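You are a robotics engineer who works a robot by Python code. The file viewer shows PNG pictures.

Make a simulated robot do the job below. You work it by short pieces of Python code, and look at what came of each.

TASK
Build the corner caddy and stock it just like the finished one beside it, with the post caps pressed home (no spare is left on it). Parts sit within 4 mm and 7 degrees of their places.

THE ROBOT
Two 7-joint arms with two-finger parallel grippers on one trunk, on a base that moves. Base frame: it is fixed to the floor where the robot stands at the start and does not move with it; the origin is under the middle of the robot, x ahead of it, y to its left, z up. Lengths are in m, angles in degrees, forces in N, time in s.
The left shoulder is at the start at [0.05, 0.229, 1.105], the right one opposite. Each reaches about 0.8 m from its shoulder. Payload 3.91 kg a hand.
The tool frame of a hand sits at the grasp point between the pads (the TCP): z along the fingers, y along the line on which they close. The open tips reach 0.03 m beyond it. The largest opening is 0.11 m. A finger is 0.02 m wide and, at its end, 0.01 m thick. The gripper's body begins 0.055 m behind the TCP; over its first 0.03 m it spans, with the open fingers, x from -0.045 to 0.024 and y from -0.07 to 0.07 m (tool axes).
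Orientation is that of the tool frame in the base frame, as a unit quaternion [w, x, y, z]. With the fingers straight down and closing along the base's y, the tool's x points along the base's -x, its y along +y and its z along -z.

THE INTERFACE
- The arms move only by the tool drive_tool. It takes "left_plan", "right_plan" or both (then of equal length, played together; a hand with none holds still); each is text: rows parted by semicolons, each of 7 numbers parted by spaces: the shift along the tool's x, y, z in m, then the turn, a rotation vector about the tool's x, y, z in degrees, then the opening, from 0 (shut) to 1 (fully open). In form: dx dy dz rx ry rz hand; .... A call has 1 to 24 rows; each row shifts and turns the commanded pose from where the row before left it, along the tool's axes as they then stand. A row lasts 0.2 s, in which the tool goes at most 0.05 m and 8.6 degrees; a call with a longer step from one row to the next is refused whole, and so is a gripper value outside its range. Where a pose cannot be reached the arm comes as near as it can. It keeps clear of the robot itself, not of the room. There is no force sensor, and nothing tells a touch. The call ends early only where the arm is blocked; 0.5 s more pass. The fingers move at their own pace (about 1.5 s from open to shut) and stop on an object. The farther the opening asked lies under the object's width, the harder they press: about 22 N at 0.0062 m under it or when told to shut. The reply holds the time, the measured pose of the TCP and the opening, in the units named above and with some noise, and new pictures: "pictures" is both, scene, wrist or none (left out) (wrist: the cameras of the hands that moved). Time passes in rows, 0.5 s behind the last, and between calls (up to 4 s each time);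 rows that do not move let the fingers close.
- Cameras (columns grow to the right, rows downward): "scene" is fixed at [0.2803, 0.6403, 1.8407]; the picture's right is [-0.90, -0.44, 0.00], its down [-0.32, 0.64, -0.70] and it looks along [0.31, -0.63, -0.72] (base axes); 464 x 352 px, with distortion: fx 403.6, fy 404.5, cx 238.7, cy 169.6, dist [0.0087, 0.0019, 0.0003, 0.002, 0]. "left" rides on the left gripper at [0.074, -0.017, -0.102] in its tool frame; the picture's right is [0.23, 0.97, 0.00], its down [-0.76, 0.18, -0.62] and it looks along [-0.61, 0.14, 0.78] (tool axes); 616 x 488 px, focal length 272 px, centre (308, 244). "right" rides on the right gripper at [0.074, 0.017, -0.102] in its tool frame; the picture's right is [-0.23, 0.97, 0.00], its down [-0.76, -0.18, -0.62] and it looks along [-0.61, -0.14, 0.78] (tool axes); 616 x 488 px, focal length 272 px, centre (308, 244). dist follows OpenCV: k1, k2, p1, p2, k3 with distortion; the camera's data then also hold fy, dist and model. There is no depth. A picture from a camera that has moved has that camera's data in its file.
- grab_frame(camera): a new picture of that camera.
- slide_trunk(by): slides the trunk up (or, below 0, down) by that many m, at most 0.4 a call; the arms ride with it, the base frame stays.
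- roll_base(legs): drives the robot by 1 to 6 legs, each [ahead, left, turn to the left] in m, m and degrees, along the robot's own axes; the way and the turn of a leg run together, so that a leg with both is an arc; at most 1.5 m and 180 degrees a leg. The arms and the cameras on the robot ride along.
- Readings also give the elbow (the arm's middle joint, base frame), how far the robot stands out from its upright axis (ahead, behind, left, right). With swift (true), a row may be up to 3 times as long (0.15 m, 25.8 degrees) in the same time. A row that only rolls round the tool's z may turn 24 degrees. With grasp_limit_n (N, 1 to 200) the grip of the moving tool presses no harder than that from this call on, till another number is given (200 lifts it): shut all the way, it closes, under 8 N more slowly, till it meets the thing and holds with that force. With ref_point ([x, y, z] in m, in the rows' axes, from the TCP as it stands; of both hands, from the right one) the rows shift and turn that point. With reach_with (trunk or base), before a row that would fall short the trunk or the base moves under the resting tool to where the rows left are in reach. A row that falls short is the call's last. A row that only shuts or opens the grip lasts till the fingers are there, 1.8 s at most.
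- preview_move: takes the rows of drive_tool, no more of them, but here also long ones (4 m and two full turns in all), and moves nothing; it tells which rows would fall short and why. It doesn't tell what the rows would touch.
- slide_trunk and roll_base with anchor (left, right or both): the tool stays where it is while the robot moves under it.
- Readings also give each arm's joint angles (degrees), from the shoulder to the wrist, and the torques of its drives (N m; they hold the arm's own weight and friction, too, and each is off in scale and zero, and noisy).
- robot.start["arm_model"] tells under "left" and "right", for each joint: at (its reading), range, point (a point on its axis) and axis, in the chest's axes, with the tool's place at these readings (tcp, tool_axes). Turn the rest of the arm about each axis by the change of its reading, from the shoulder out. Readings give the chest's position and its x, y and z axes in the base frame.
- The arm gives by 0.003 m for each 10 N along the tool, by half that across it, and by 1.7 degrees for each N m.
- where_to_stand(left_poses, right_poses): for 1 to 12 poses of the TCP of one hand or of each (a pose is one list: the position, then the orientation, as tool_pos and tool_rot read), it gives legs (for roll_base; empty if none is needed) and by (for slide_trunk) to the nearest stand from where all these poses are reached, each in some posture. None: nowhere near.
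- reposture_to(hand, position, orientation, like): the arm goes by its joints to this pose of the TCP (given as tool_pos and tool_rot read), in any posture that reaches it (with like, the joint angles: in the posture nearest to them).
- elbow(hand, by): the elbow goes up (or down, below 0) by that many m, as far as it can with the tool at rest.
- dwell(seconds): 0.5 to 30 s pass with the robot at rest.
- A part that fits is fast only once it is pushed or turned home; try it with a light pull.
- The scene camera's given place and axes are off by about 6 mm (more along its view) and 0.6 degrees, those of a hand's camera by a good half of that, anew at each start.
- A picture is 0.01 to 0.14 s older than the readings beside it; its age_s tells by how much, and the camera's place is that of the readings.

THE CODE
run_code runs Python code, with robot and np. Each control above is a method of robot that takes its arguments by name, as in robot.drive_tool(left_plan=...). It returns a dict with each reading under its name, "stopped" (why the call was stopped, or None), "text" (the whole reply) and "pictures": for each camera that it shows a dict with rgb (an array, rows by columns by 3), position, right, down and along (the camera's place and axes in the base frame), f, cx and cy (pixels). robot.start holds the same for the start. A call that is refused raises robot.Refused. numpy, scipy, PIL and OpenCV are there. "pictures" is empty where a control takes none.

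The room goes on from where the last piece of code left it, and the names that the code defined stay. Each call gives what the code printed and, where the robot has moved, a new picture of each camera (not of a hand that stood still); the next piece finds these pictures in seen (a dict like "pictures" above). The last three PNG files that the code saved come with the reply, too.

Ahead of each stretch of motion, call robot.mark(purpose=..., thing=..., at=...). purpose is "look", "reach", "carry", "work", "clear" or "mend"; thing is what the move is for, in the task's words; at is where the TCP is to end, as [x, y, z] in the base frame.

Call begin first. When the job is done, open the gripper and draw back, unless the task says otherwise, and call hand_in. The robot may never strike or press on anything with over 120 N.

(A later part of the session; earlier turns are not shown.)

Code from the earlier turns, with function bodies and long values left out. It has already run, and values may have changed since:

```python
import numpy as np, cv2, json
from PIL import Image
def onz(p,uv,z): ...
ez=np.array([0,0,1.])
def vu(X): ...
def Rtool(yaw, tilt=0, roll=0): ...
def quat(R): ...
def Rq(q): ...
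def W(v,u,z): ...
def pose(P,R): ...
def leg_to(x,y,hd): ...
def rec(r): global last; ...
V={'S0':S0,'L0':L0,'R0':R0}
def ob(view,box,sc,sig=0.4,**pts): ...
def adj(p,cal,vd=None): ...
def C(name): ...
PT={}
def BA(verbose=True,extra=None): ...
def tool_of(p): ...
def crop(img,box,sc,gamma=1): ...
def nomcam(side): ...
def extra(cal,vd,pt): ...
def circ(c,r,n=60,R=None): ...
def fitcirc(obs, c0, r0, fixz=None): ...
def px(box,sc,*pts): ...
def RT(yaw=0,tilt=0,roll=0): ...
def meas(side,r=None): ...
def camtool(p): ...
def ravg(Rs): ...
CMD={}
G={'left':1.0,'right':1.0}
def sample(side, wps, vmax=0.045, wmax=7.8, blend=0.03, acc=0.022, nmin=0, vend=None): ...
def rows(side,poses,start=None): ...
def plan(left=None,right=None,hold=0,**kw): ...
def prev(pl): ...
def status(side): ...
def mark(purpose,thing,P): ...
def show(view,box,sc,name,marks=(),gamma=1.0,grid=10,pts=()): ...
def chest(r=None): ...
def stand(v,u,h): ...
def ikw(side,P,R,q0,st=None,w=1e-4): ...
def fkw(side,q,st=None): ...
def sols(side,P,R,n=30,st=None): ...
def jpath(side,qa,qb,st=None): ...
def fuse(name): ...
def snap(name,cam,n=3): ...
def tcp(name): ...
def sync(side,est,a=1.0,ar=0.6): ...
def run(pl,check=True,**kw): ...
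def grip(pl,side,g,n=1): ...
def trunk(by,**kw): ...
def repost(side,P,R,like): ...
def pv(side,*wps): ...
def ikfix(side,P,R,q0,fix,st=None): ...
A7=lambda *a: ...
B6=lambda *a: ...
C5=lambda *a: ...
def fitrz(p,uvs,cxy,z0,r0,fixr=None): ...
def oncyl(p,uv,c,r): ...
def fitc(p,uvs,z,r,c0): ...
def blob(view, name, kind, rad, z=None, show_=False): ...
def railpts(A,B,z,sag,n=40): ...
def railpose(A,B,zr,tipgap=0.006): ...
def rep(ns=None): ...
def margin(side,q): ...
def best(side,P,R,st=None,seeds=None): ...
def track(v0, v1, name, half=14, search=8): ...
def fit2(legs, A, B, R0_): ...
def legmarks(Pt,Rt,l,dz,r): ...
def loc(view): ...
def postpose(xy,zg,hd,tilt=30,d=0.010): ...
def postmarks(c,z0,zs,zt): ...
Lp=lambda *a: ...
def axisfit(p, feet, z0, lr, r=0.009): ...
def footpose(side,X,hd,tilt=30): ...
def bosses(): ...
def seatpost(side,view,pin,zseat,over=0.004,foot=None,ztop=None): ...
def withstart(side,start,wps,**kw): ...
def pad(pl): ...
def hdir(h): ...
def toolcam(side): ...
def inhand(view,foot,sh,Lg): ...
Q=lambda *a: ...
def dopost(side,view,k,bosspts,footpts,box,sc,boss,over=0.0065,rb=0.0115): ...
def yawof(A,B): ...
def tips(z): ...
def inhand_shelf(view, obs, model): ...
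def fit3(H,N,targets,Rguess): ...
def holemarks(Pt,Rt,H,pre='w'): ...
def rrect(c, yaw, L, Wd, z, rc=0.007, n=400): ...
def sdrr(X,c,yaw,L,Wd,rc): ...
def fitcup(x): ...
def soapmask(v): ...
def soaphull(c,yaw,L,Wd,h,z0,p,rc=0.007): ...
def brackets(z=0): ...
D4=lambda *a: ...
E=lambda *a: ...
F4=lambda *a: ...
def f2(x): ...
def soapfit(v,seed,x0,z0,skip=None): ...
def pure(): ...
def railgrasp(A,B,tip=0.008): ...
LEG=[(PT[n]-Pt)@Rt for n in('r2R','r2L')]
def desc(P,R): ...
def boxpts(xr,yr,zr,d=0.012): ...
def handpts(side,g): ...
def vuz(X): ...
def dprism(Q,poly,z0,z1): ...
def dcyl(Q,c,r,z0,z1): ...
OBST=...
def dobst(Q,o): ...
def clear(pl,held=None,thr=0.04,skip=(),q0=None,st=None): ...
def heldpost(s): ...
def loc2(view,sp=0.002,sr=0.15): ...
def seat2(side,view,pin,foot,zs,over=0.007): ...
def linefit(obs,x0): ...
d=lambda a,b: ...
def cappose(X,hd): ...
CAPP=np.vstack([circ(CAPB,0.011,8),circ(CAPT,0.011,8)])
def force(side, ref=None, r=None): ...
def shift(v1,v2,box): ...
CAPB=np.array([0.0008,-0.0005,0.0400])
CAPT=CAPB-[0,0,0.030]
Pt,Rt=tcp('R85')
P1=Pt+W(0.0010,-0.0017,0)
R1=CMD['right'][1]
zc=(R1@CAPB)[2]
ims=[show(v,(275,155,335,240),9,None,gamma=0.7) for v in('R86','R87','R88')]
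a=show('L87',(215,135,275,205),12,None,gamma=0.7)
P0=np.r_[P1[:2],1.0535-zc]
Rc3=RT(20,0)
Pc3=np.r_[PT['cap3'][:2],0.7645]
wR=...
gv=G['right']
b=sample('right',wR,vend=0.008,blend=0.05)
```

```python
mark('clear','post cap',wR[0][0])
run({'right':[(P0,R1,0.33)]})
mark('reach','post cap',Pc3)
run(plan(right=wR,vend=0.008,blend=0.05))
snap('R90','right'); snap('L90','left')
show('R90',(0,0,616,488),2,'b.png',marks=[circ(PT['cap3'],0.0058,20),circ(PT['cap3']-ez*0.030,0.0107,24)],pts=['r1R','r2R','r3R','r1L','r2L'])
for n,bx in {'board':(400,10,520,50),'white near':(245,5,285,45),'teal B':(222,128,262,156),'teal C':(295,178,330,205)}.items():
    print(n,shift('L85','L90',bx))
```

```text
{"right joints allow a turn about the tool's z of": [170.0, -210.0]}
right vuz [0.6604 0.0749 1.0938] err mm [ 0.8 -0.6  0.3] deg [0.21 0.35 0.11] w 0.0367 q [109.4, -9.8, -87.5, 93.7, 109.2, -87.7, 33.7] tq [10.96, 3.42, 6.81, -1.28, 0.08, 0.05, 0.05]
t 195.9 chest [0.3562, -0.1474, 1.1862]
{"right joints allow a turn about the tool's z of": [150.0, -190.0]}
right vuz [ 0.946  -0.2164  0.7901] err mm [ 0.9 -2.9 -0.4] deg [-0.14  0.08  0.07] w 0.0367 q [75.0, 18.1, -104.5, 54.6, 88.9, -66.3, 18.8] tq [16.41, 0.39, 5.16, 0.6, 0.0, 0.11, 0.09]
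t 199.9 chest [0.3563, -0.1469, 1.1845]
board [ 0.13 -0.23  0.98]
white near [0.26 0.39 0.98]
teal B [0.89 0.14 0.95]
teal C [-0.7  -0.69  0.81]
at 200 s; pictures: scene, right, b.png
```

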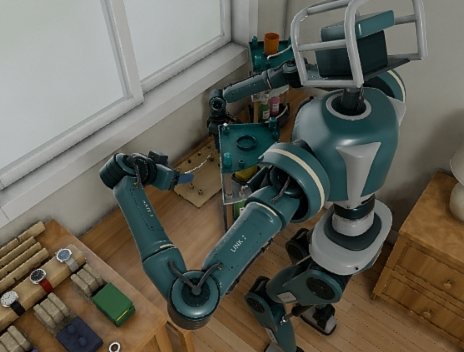

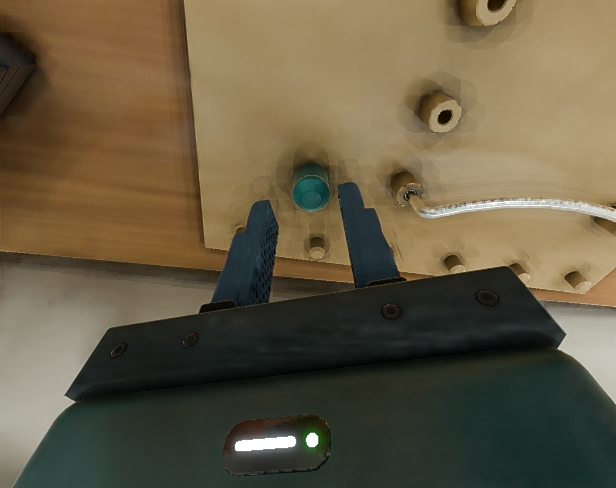

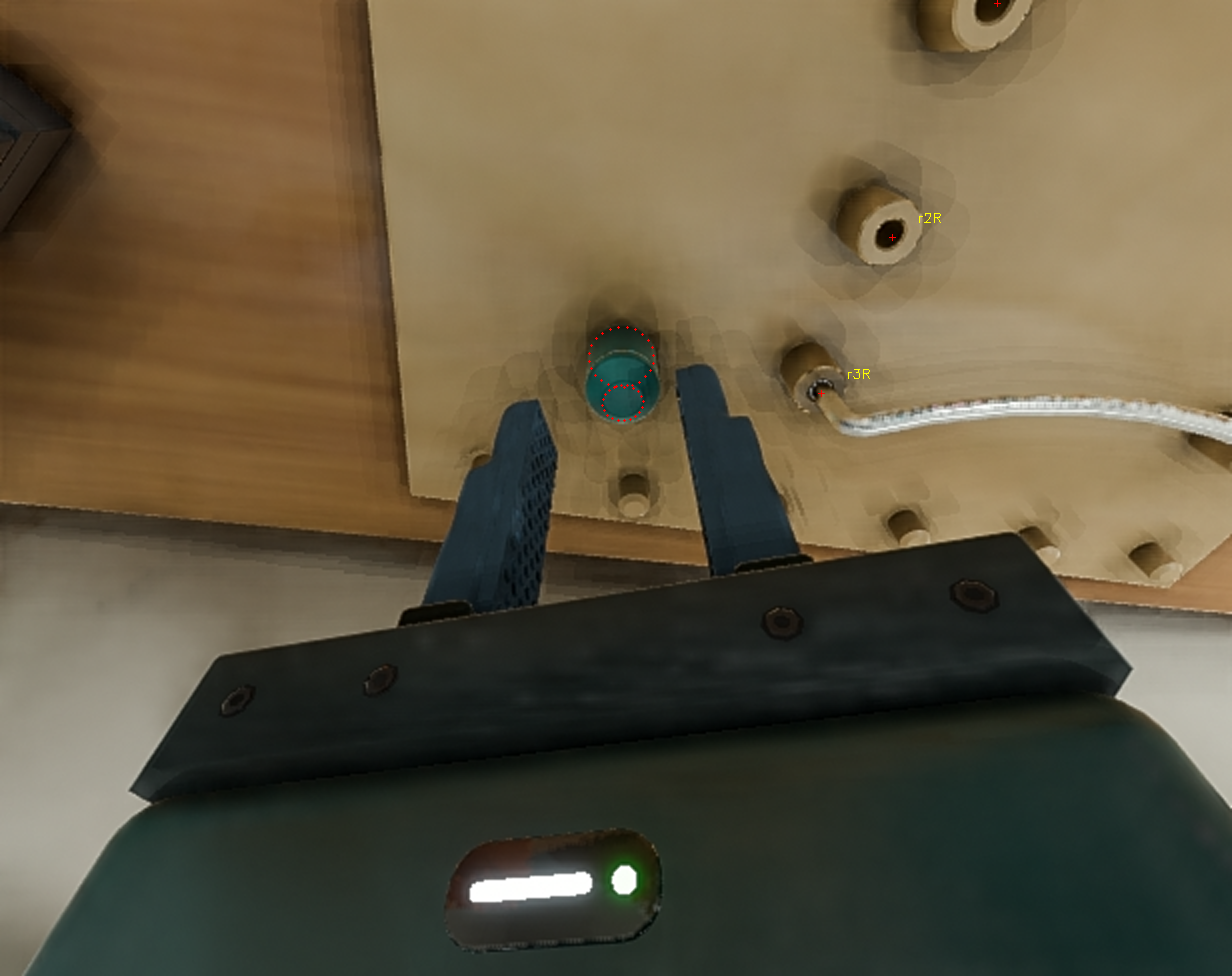

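```python
ob('R90',(0,0),2,0.4,cap3=(622,401),r2R=(890,234),r3R=(821,390))
er=loc('R90'); sync('right',er,1,0.6); print(vu(er[0]))
cc=onz(C('R90'),(311,200.5),0.7539); print(vu(cc))
Pc3=np.r_[cc[:2],0.7640]-Rc3@np.array([0.0005,-0.0003,0])
pl=plan(right=[(Pc3+ez*0.014,Rc3,0.3),(Pc3,Rc3,0.26)],vmax=0.012,acc=0.008,vend=0.003); grip(pl,'right',0.22); grip(pl,'right',0.08)
run(pl)
snap('R91','right')
Pt,Rt=tcp('R91')
show('R91',(260,150,350,260),9,'b.png',marks=[circ(Pt+Rt@CAPT,0.0058,20),circ(Pt+Rt@CAPB,0.0107,24)],gamma=0.8)
```

```text
R90 shift [0.6 0.4 0.6] res {'cap3': 0.2, 'r2R': 0.4, 'r3R': 0.2}
[ 0.9463 -0.2154  0.7906]
[ 0.9452 -0.2134  0.7539]
{"right joints allow a turn about the tool's z of": [150.0, -180.0]}
right vuz [ 0.9432 -0.2113  0.7632] err mm [-2.3  1.7 -0.8] deg [-0.11 -0.03 -0.16] w 0.021 q [71.8, 15.6, -104.2, 50.0, 88.1, -64.3, 17.4] tq [16.07, 0.07, 4.92, 0.32, 0.07, 0.04, 0.04]
t 201.9 chest [0.3563, -0.1468, 1.1845]
at 202 s; pictures: scene, right, b.png
```

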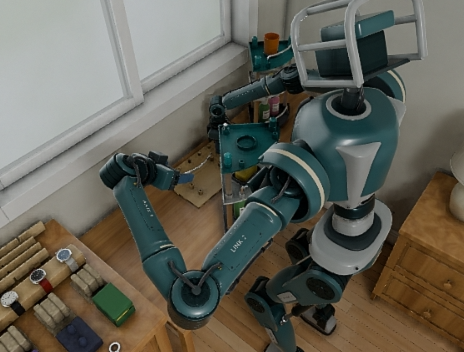

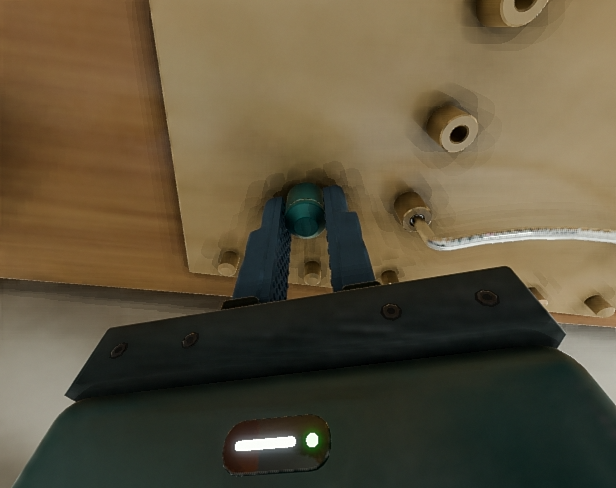

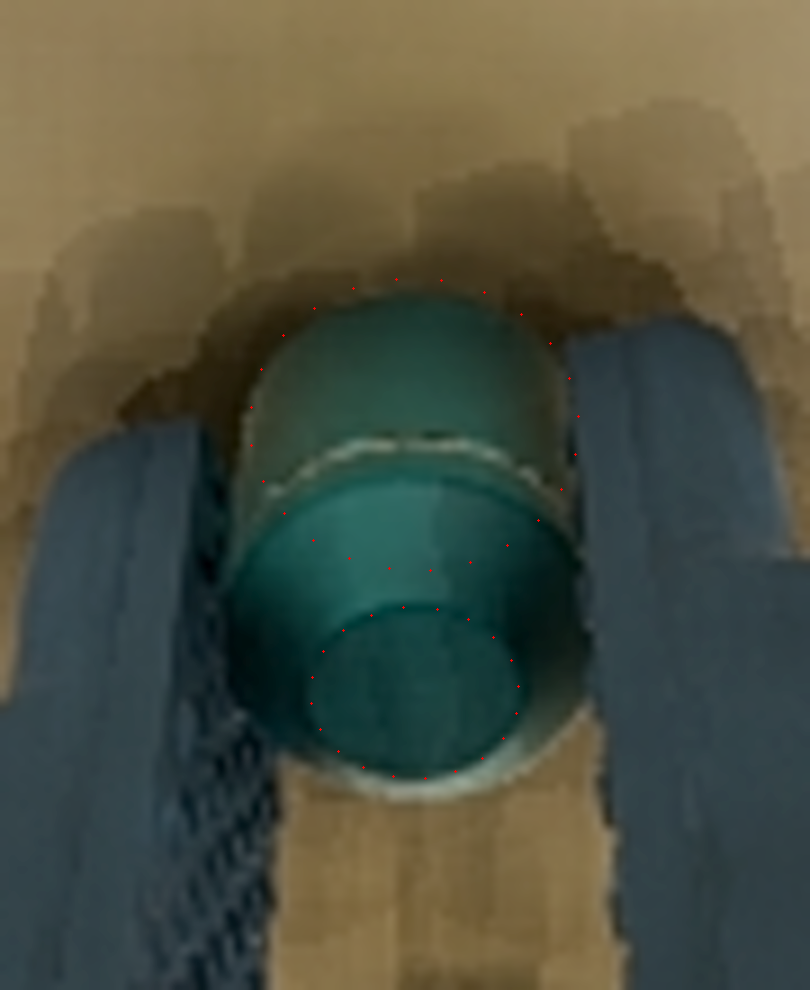

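```python
CAPB=np.array([0.0003,-0.0005,0.0397]); CAPT=CAPB-[0,0,0.030]
OBST.pop('cap3',None)
PH,RH=cappose(PT['mtC']+W(0.0012,0.0008,0.0275),20)
P0=CMD['right'][0]
wR=[(P0+ez*0.05,Rc3,0.08),(W(0.875,-0.14,1.08),Rc3,0.08),(PH+W(0.03,-0.025,0.03),RH,0.08),(PH+ez*0.015,RH,0.08),(PH,RH,0.08)]
pl=plan(right=wR,vend=0.006,blend=0.05)
clear({'right':pl['right']},held={'right':CAPP},thr=0.04)
mark('carry','post cap',PH)
run(pl)
snap('R92','right'); snap('L92','left')
Pt,Rt=tcp('R92')
mk=[circ(PT['mt'+k],0.0115,30) for k in 'ABC']+[(circ(Pt+Rt@CAPB,0.0107,30),(0,255,0)),(circ(PT['mtC']+ez*0.0195,0.0037,16),(255,255,0))]
show('R92',(260,140,350,250),10,'b.png',marks=mk,gamma=0.8)
show('L92',(275,165,345,250),11,'c.png',marks=mk,gamma=0.8)
```

```text
right n 15 end q [110.  10. -88.  96. 110. -93.  66.] min margin 18 elbow [ 0.72  -0.329  1.293]
   ('right', 'held', 'postC') (0.008, 14)
   ('right', 'fing', 'postC') (0.018, 14)
   ('right', 'held', 'caddy') (0.026, 14)
   ('right', 'fing', 'r3R') (0.035, 0)
   ('right', 'body', 'sill') (0.035, 0)
   ('right', 'fing', 'caddy') (0.036, 14)
   ('right', 'fore', 'model') (0.04, 1)
{"right joints allow a turn about the tool's z of": [140.0, -240.0]}
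right vuz [ 0.7567 -0.0302  1.1249] err mm [-0.5  1.1 -1.1] deg [-0.11 -0.03 -0.16] w 0.021 q [111.1, 9.9, -89.5, 95.5, 111.2, -92.2, 66.4] tq [12.35, 2.25, 6.64, -1.45, 0.05, 0.11, 0.05]
t 205.3 chest [0.3571, -0.1468, 1.1873]
at 205 s; pictures: scene, right, b.png, c.png
```

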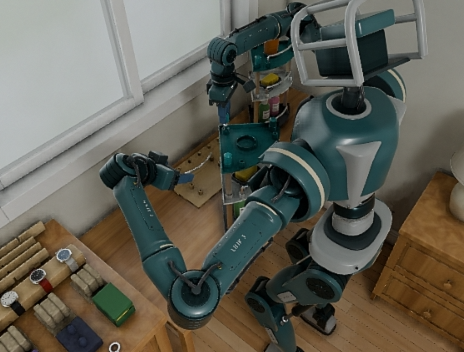

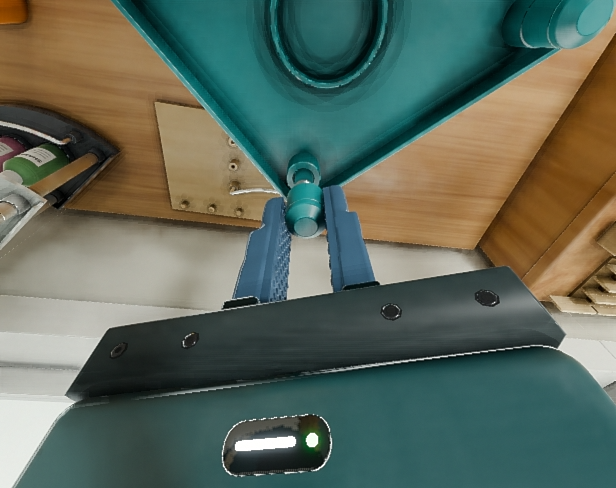

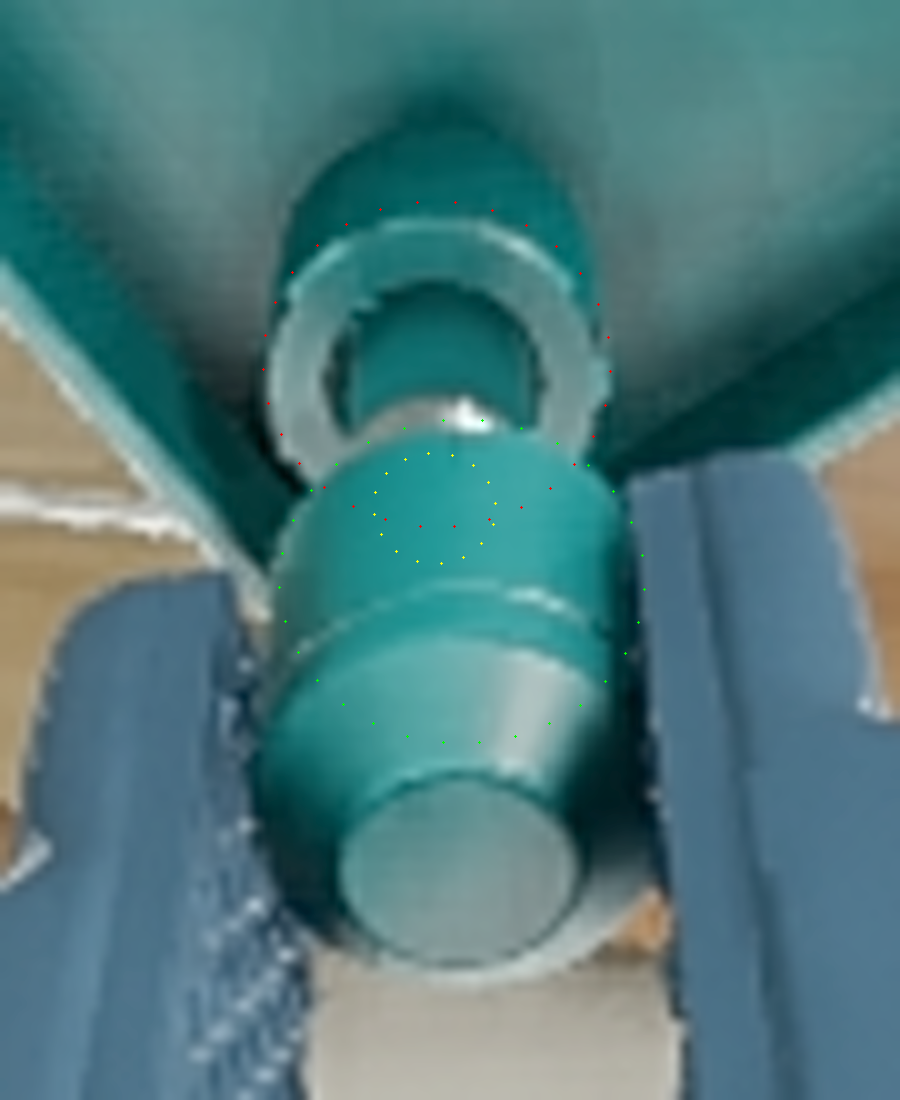

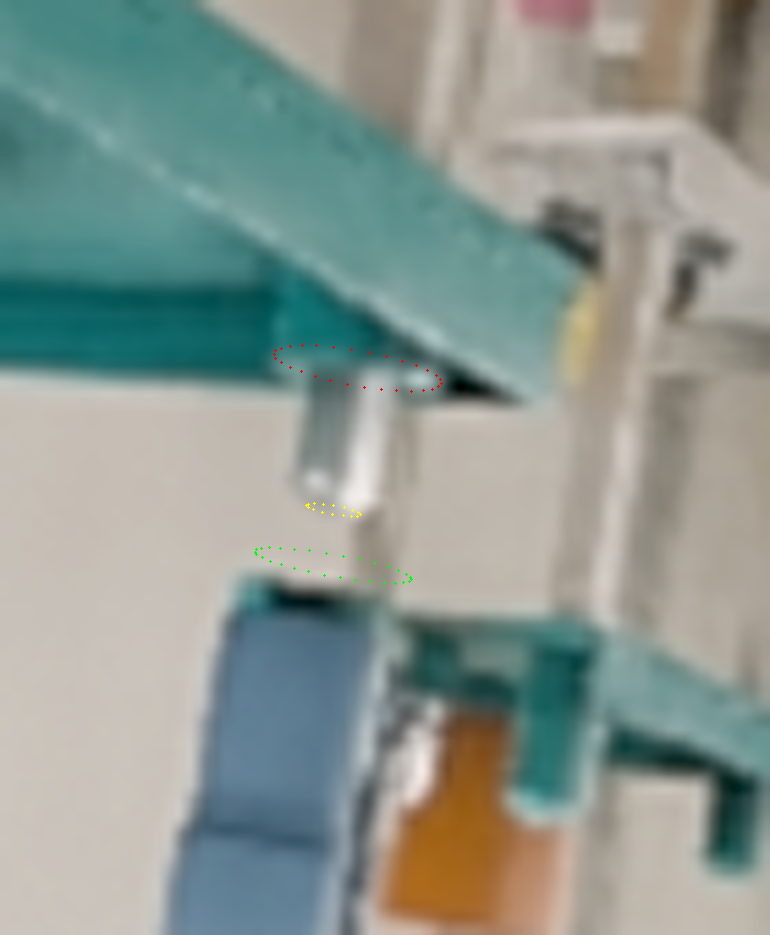

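```python
p=C('R92'); box=(260,140)
bp=[(266,380),(285,300),(345,240),(435,216),(530,243),(590,305),(610,380),(590,455),(300,470)]
sp=[(350,375),(375,315),(440,290),(505,315),(530,375)]
fp=[(275,565),(300,505),(365,450),(455,426),(545,440),(612,490)]
zb=1.0573
c,e=fitc(p,px(box,10,*bp),zb,0.0115,PT['mtC']); s_,e2=fitc(p,px(box,10,*sp),zb-0.0005,0.006,PT['mtC'])
ft,e3=fitc(p,px(box,10,*fp),(Pt+Rt@CAPB)[2],0.0107,c)
print(zb,'boss-PT',vu(c-PT['mtC'])*1000,'stud',vu(s_-c)*1000,'cap',vu(ft-c)*1000,vu(Pt+Rt@CAPB-c)*1000,e,e2,e3)
d=((c+s_)/2-ft); d[2]=0; print(vu(d)); assert np.linalg.norm(d)<0.003
sync('right',(Pt,Rt),1.0,0.6)
P1=Pt+d; R1=CMD['right'][1]; zc=(R1@CAPB)[2]
mark('work','post cap',np.r_[P1[:2],1.0573-zc])
run(plan(right=[(np.r_[P1[:2],1.081-zc],R1,0.08),(np.r_[P1[:2],1.0575-zc],R1,0.08)],vmax=0.006,acc=0.005,blend=0.002,vend=0.002))
print(force('right',V['R92']['read']))
snap('R93','right'); snap('L93','left')
a=show('R92',(260,140,350,250),8,None,gamma=0.8); b=show('R93',(260,140,350,250),8,None,gamma=0.8); Image.fromarray(np.hstack([a,b])).save('b.png')
a=show('L92',(285,175,335,235),14,None,gamma=0.7); b=show('L93',(285,175,335,235),14,None,gamma=0.7); Image.fromarray(np.hstack([a,b])).save('c.png')
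print(vu(tcp('R93')[0]+tcp('R93')[1]@CAPB))
```

```text
1.0573 boss-PT [ 1.5517  0.2125 -1.5148] stud [-0.3614  0.1087 -0.5   ] cap [-0.356   1.4951 28.6699] [-0.5762  1.5894 28.6699] 0.057488417848838985 0.030984232225813448 0.1590159391722505
[ 0.0002 -0.0014  0.    ]
{"right joints allow a turn about the tool's z of": [140.0, -240.0]}
right vuz [ 0.7579 -0.03    1.0987] err mm [0.7 1.7 1.5] deg [-0.04 -0.06 -0.09] w 0.021 q [108.5, 10.1, -91.3, 97.2, 108.3, -89.8, 67.1] tq [12.57, 1.08, 6.65, -1.65, 0.02, 0.07, 0.07]
t 206.8 chest [0.3571, -0.1468, 1.1873]
[ 0.1 -2.2  0.3]
[ 0.758  -0.031   1.0594]
at 207 s; pictures: scene, right, b.png, c.png
```

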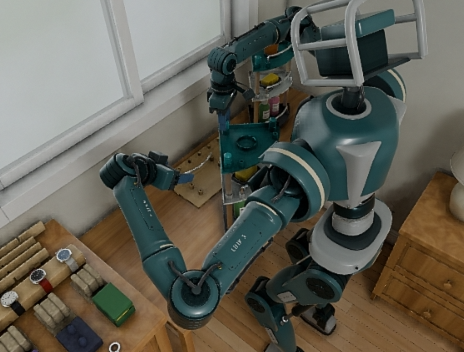

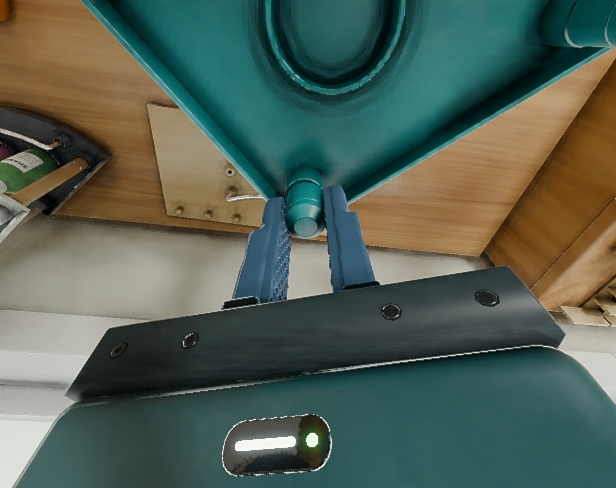

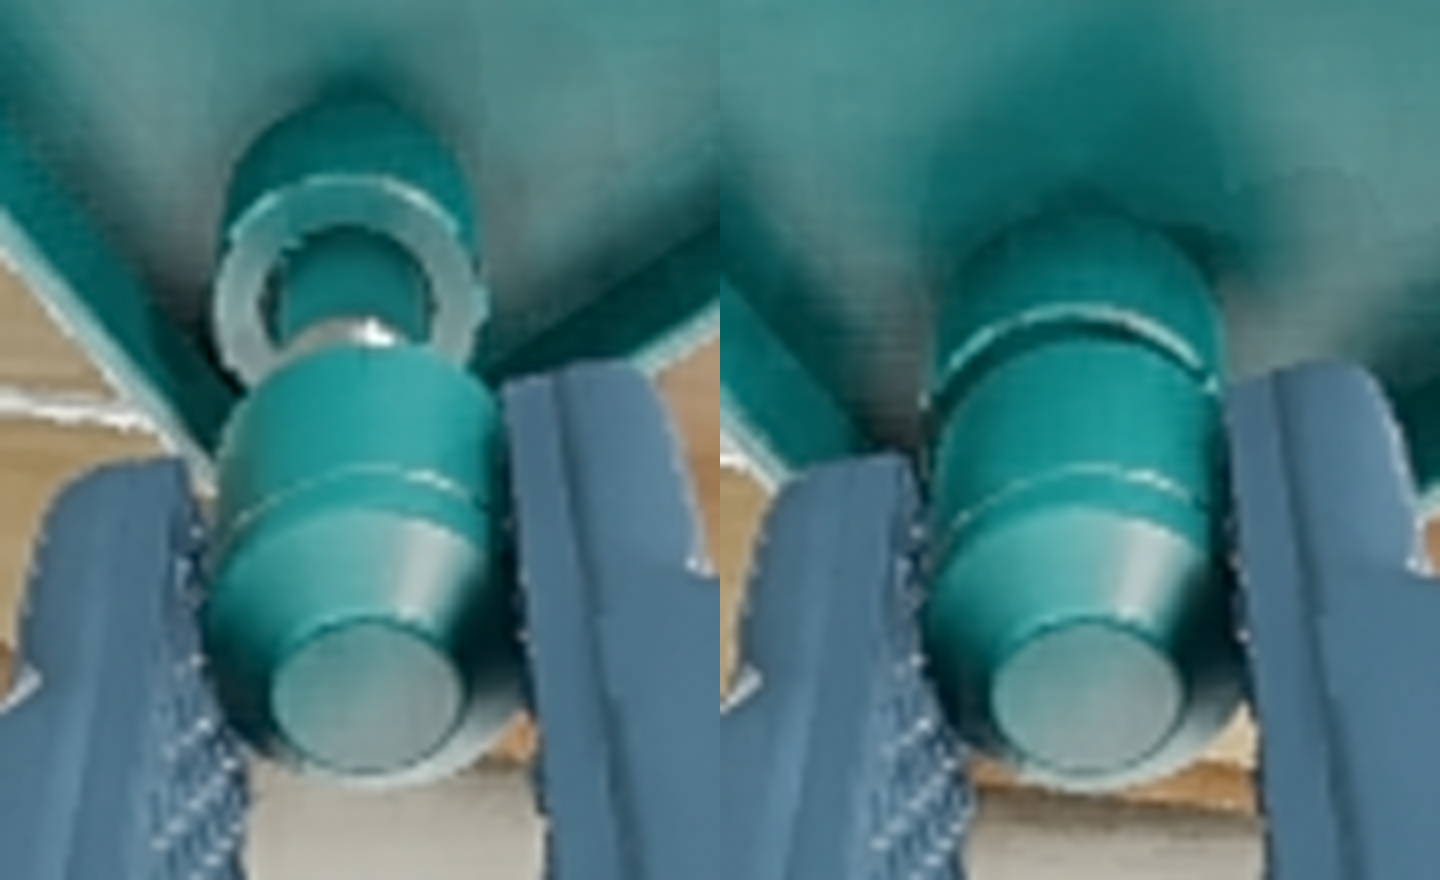

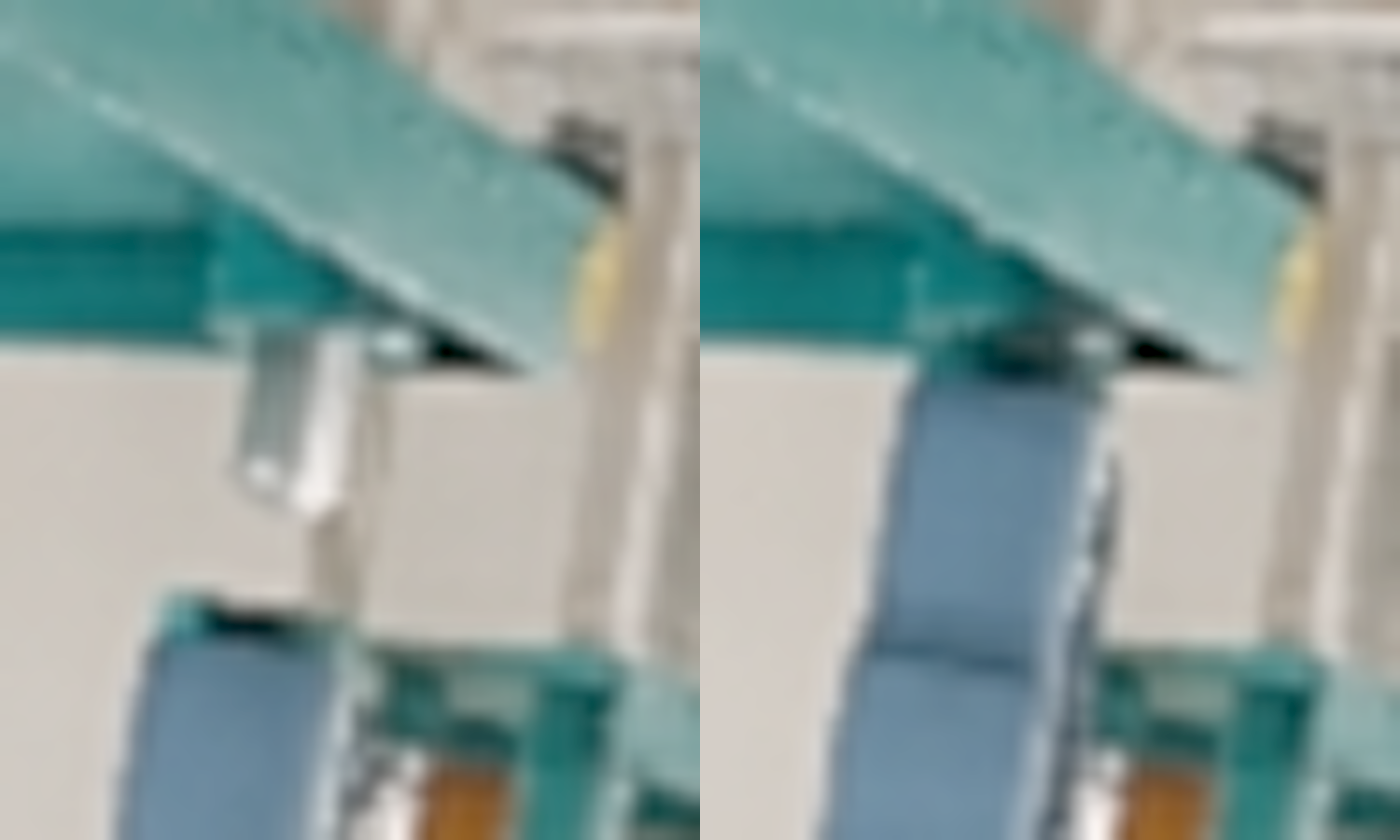

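```python
run({'right':[(np.r_[P1[:2],1.056-zc],R1,0.08),(np.r_[P1[:2],1.0545-zc],R1,0.08)]})
print(force('right',V['R93']['read']))
snap('R94','right'); snap('L94','left')
ims=[show(v,(275,155,335,240),9,None,gamma=0.8) for v in('R93','R94','R86')]; Image.fromarray(np.hstack(ims)).save('b.png')
print(vu(tcp('R94')[0]+tcp('R94')[1]@CAPB))
```

```text
{"right joints allow a turn about the tool's z of": [140.0, -240.0]}
right vuz [ 0.7578 -0.0321  1.0964] err mm [ 0.7 -0.5  2.2] deg [ 0.04  0.09 -0.09] w 0.021 q [108.3, 10.4, -91.5, 97.5, 108.1, -89.6, 67.2] tq [11.29, 1.91, 6.01, -1.09, -0.02, 0.02, 0.03]
t 207.4 chest [0.357, -0.1468, 1.1873]
[0.2 2.  2.4]
[ 0.7577 -0.0325  1.0567]
at 207 s; pictures: scene, b.png
```

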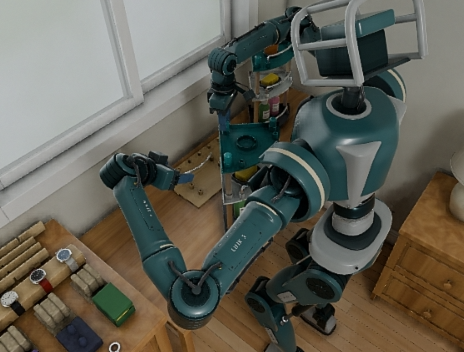

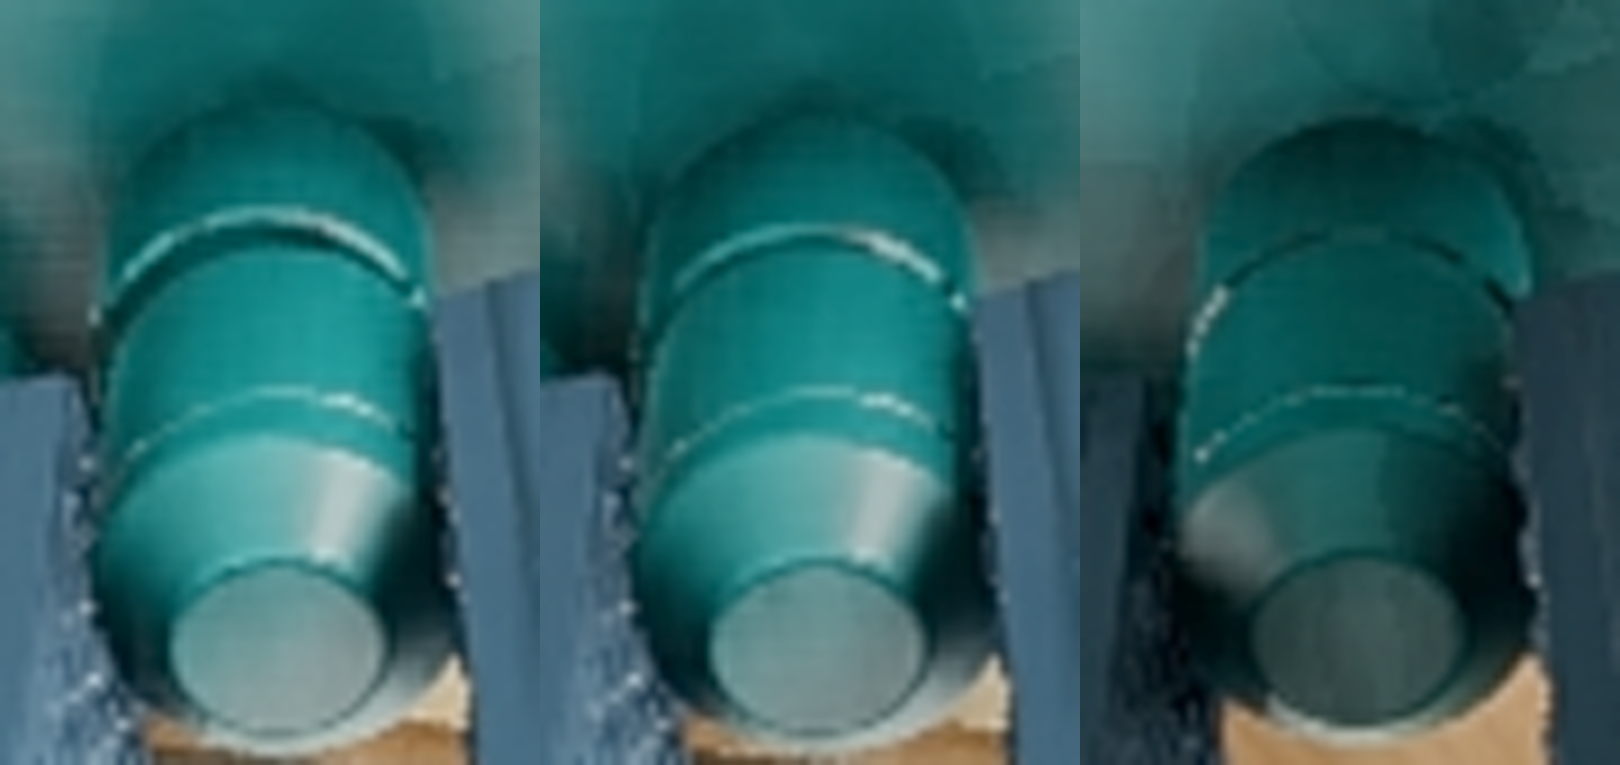

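```python
run({'right':[(np.r_[P1[:2],1.057-zc],R1,0.08),(np.r_[P1[:2],1.0595-zc],R1,0.08)]})
print(force('right',V['R93']['read']))
snap('R95','right'); snap('L95','left')
ims=[show(v,(275,155,335,240),9,None,gamma=0.8) for v in('R93','R94','R95')]; Image.fromarray(np.hstack(ims)).save('b.png')
a=show('L94',(285,175,335,235),14,None,gamma=0.7); b=show('L95',(285,175,335,235),14,None,gamma=0.7); Image.fromarray(np.hstack([a,b])).save('c.png')
print(vu(tcp('R95')[0]+tcp('R95')[1]@CAPB))
```

```text
{"right joints allow a turn about the tool's z of": [140.0, -240.0]}
right vuz [ 0.7571 -0.0316  1.0996] err mm [-0.1  0.1  0.4] deg [-0.04 -0.06 -0.09] w 0.021 q [108.5, 10.4, -91.2, 97.5, 108.3, -89.9, 67.2] tq [13.98, 1.76, 7.5, -1.49, -0.03, 0.02, 0.08]
t 208.1 chest [0.3572, -0.1468, 1.1872]
[ 0.8  1.6 -4. ]
[ 0.758  -0.0321  1.0601]
at 208 s; pictures: scene, b.png, c.png
```

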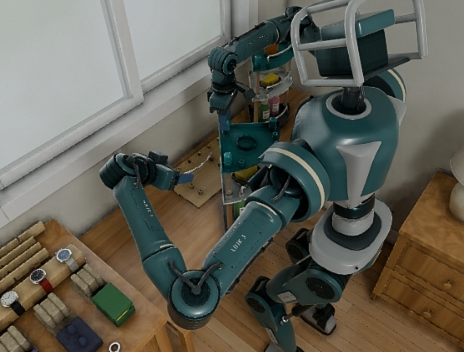

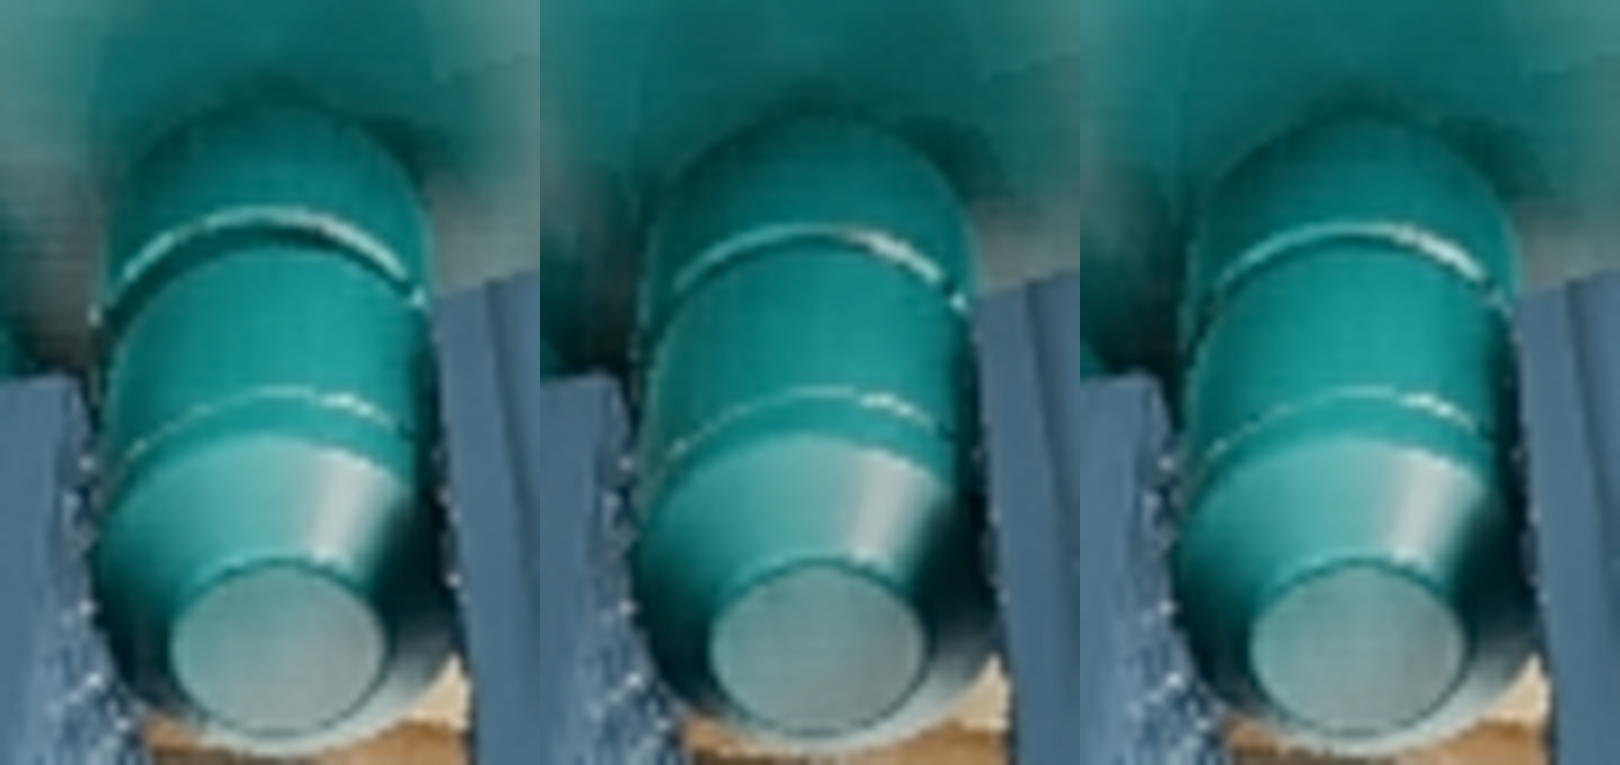

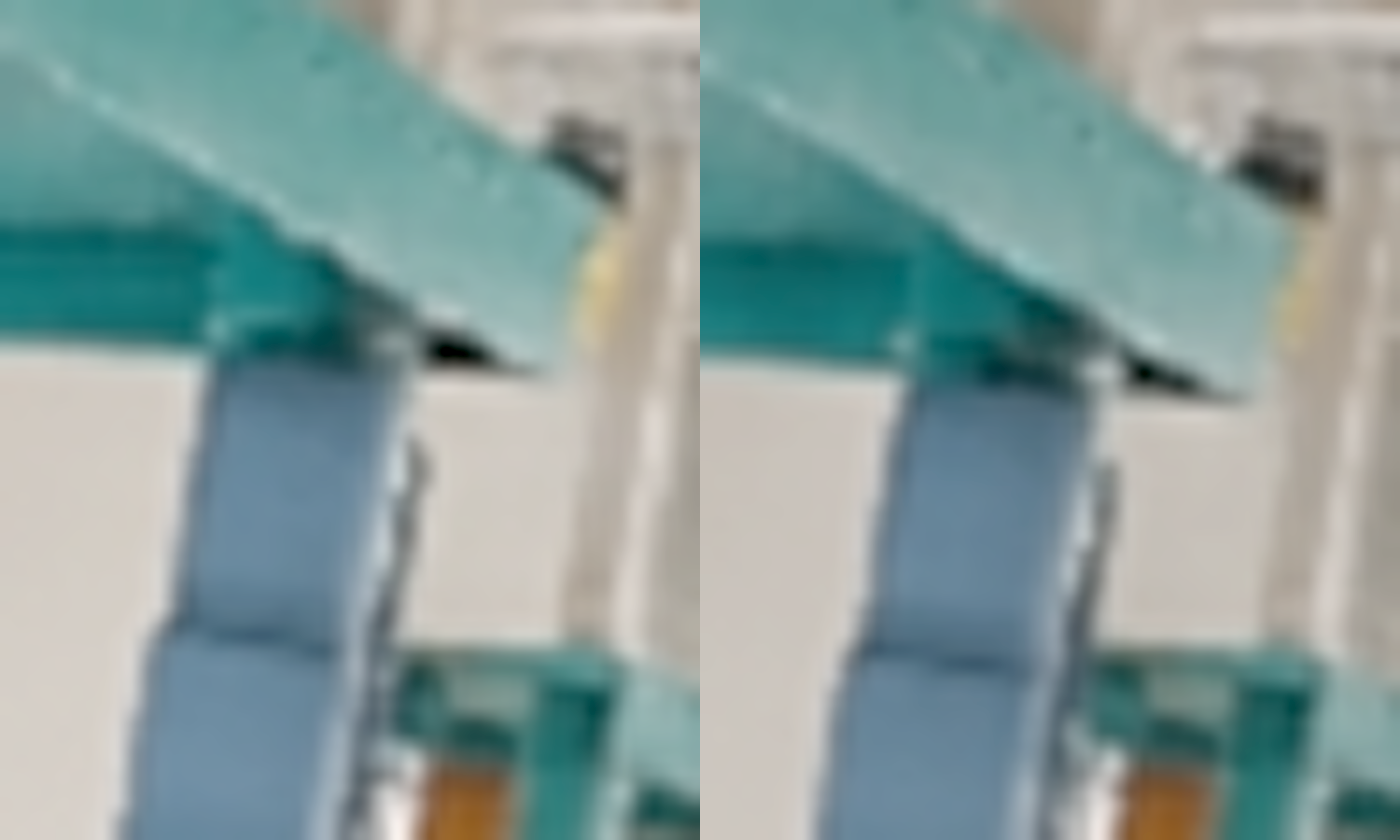

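```python
run(plan(right=[(np.r_[P1[:2],1.0455-zc],R1,0.08)],vmax=0.005,acc=0.005,vend=0.002))
print(force('right',V['R93']['read']))
snap('R96','right'); snap('L96','left')
ims=[show(v,(275,155,335,240),9,None,gamma=0.8) for v in('R94','R96')]; Image.fromarray(np.hstack(ims)).save('b.png')
print(vu(tcp('R96')[0]+tcp('R96')[1]@CAPB))
for n,bx in {'board':(400,10,520,50),'white near':(245,5,285,45),'teal B':(222,128,262,156),'teal C':(285,170,325,192)}.items():
    print(n,shift('L92','L96',bx),shift('L92','L95',bx))
Pg,Rg=railgrasp(PT['r3R'],PT['r3L']); print(desc(Pg,Rg),best('right',Pg,Rg),best('right',Pg+ez*0.028,Rg))
Pq,Rq_=fit2(LEG,PT['mtrA'],PT['mtrB'],RT(88)); print(desc(Pq,Rq_))
Pc,Rc=chest()
for dz in (0,0.04,0.08):
    print(dz,[best('right',Pq+ez*h,Rq_,(Pc+ez*dz,Rc)) for h in(0,0.02,0.05)],best('right',Pg,Rg,(Pc+ez*dz,Rc)))
print(pv('right',(CMD['right'][0]+ez*0.06,R1),(Pq+ez*0.05,Rq_),(Pq+ez*0.02,Rq_),(Pq-ez*0.004,Rq_)))
```

```text
{"right joints allow a turn about the tool's z of": [140.0, -240.0]}
right vuz [ 0.757  -0.0312  1.0975] err mm [-0.1  0.5 12.3] deg [ 0.13 -0.24 -0.09] w 0.021 q [108.1, 10.4, -91.3, 97.6, 107.6, -89.4, 67.4] tq [4.98, -0.25, 0.56, 0.8, -0.01, 0.37, 0.09]
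t 209.0 chest [0.3551, -0.1461, 1.1872]
[ 0.5  0.2 21.5]
[ 0.7578 -0.0317  1.0574]
board [ 0.39 -0.27  0.98] [-0.06  0.2   0.99]
white near [ 0.93 -0.22  0.97] [0.44 0.37 0.97]
teal B [ 0.89 -0.3   0.96] [-0.04  0.12  0.97]
teal C [ 0.59 -0.69  0.95] [-0.54  0.73  0.94]
[ 0.924 -0.074  0.792] hd 88 tilt 0 (23, array([ 66.,  -0., -87.,  45.,  71., -75., -40.])) (25, array([ 69.,   2., -86.,  50.,  72., -79., -38.]))
[ 0.608 -0.026  1.107] hd 88 tilt 0
0 [(24, array([111.,   6., -82., 120., 113., -88.,  27.])), (25, array([112.,   6., -80., 118., 116., -90.,  26.])), (22, array([115.,   6., -77., 115., 119., -93.,  25.]))] (23, array([ 66.,  -0., -87.,  45.,  71., -75., -40.]))
0.04 [(22, array([107.,   5., -87., 122., 107., -84.,  29.])), (23, array([109.,   6., -85., 121., 110., -86.,  28.])), (25, array([111.,   6., -81., 119., 114., -89.,  27.]))] (18, array([ 63.,  -5., -87.,  34.,  70., -71., -45.]))
0.08 [(20, array([ 92.,   4., -85., 124.,  94., -93.,  32.])), (21, array([106.,   5., -90., 123., 104., -82.,  29.])), (22, array([108.,   5., -86., 122., 108., -85.,  28.]))] (6, array([ 60., -17., -85.,   8.,  71., -63., -59.]))
every row is in reach
at 209 s; pictures: scene, b.png
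```

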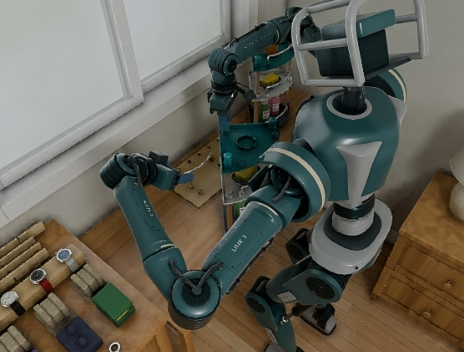

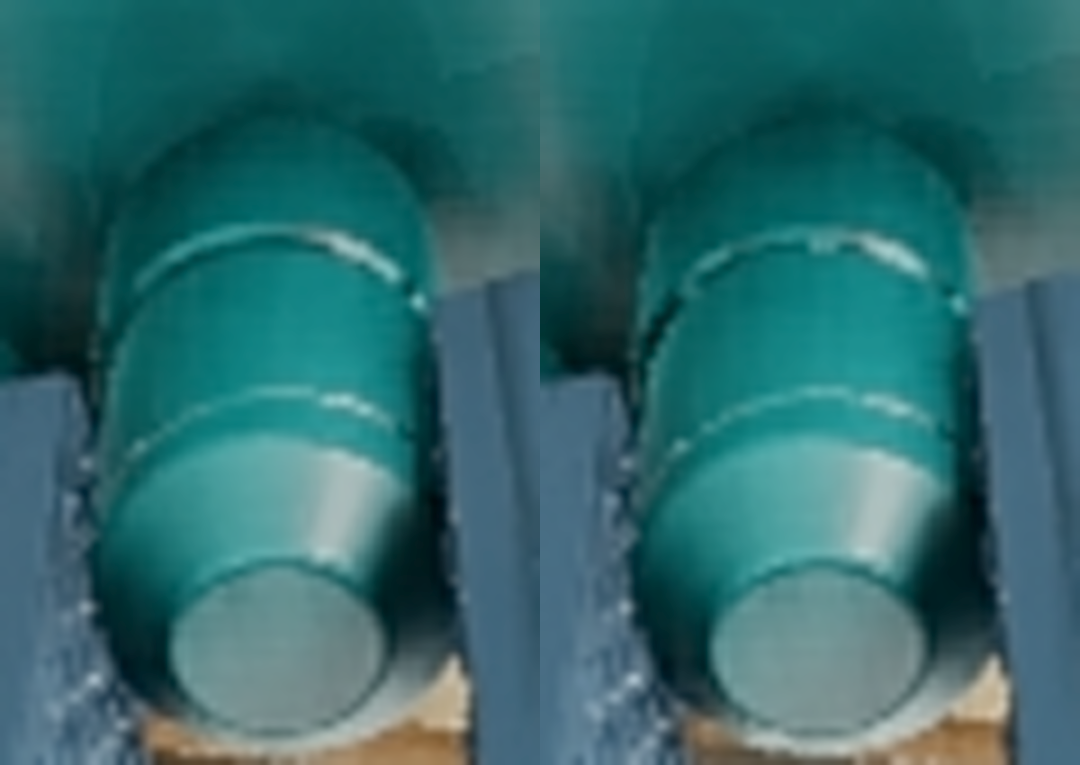

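```python
OBST['postC']=('c',vu(PT['mtC'])[:2]+[0.0015,0],0.011,0.92,1.088)
OBST.pop('r3R',None)
P0=np.r_[P1[:2],1.0555-zc]
wR=[(P0+ez*0.05,R1,0.33),(W(0.89,-0.07,1.12),RT(50),0.3),(Pg+ez*0.17,RT(85),0.26),(Pg+ez*0.07,Rg,0.24),(Pg+ez*0.028,Rg,0.24)]
gv=G['right']; G['right']=0.33; b=withstart('right',(P0,R1),wR,vend=0.008,blend=0.05); G['right']=gv
clear({'right':b+[(Pg,Rg,0.14)]},thr=0.09)
```

```text
right n 16 end q [  73.   -1. -104.   45.   87.  -69.  -39.] min margin 18 elbow [ 0.724 -0.27   1.092]
   ('right', 'fing', 'postC') (0.006, 0)
   ('right', 'fing', 'caddy') (0.022, 0)
   ('right', 'body', 'sill') (0.059, 10)
   ('right', 'fore', 'sill') (0.064, 15)
   ('right', 'fing', 'r2R') (0.064, 15)
   ('right', 'body', 'wall') (0.067, 10)
   ('right', 'upper', 'caddy') (0.067, 15)
   ('right', 'fore', 'wall') (0.072, 15)
   ('right', 'upper', 'postA') (0.075, 15)
   ('right', 'fore', 'caddy') (0.078, 15)
   ('right', 'body', 'postC') (0.079, 0)
   ('right', 'fing', 'r1R') (0.08, 15)
   ('right', 'body', 'caddy') (0.084, 8)
   ('right', 'fore', 'postC') (0.084, 15)
   ('right', 'fore', 'postA') (0.086, 15)
   ('right', 'fing', 'sill') (0.09, 11)
at 209 s; pictures: none, as the robot has not moved
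```

```python
mark('clear','post cap',wR[0][0])
run({'right':[(P0-ez*0.004,R1,0.08),(P0,R1,0.08),(P0,R1,0.33)]})
mark('reach','rail',Pg)
run(plan(right=wR,vend=0.008,blend=0.05))
snap('R97','right'); snap('L97','left')
show('R97',(0,0,616,488),2,'b.png',pts=['r1R','r2R','r3R','r1L','r2L','r3L'])
show('L97',(180,100,380,260),6,'c.png',gamma=0.8)
```

```text
{"right joints allow a turn about the tool's z of": [140.0, -240.0]}
right vuz [ 0.7578 -0.0302  1.0962] err mm [0.7 1.5 1. ] deg [ 0.21 -0.1  -0.09] w 0.0368 q [108.0, 10.5, -91.2, 97.7, 107.7, -89.5, 67.4] tq [12.24, 1.3, 6.67, -1.18, 0.07, 0.07, 0.05]
t 209.9 chest [0.3564, -0.1477, 1.1868]
{"right joints allow a turn about the tool's z of": [210.0, -130.0]}
right vuz [ 0.9251 -0.0736  0.8203] err mm [1.  0.6 0.1] deg [ 0.   -0.    0.02] w 0.026 q [76.0, 1.4, -102.1, 50.0, 87.0, -71.7, -36.7] tq [15.99, -0.99, 5.07, 0.74, -0.01, 0.07, 0.1]
t 213.3 chest [0.3566, -0.1469, 1.1851]
at 213 s; pictures: scene, right, b.png, c.png
```

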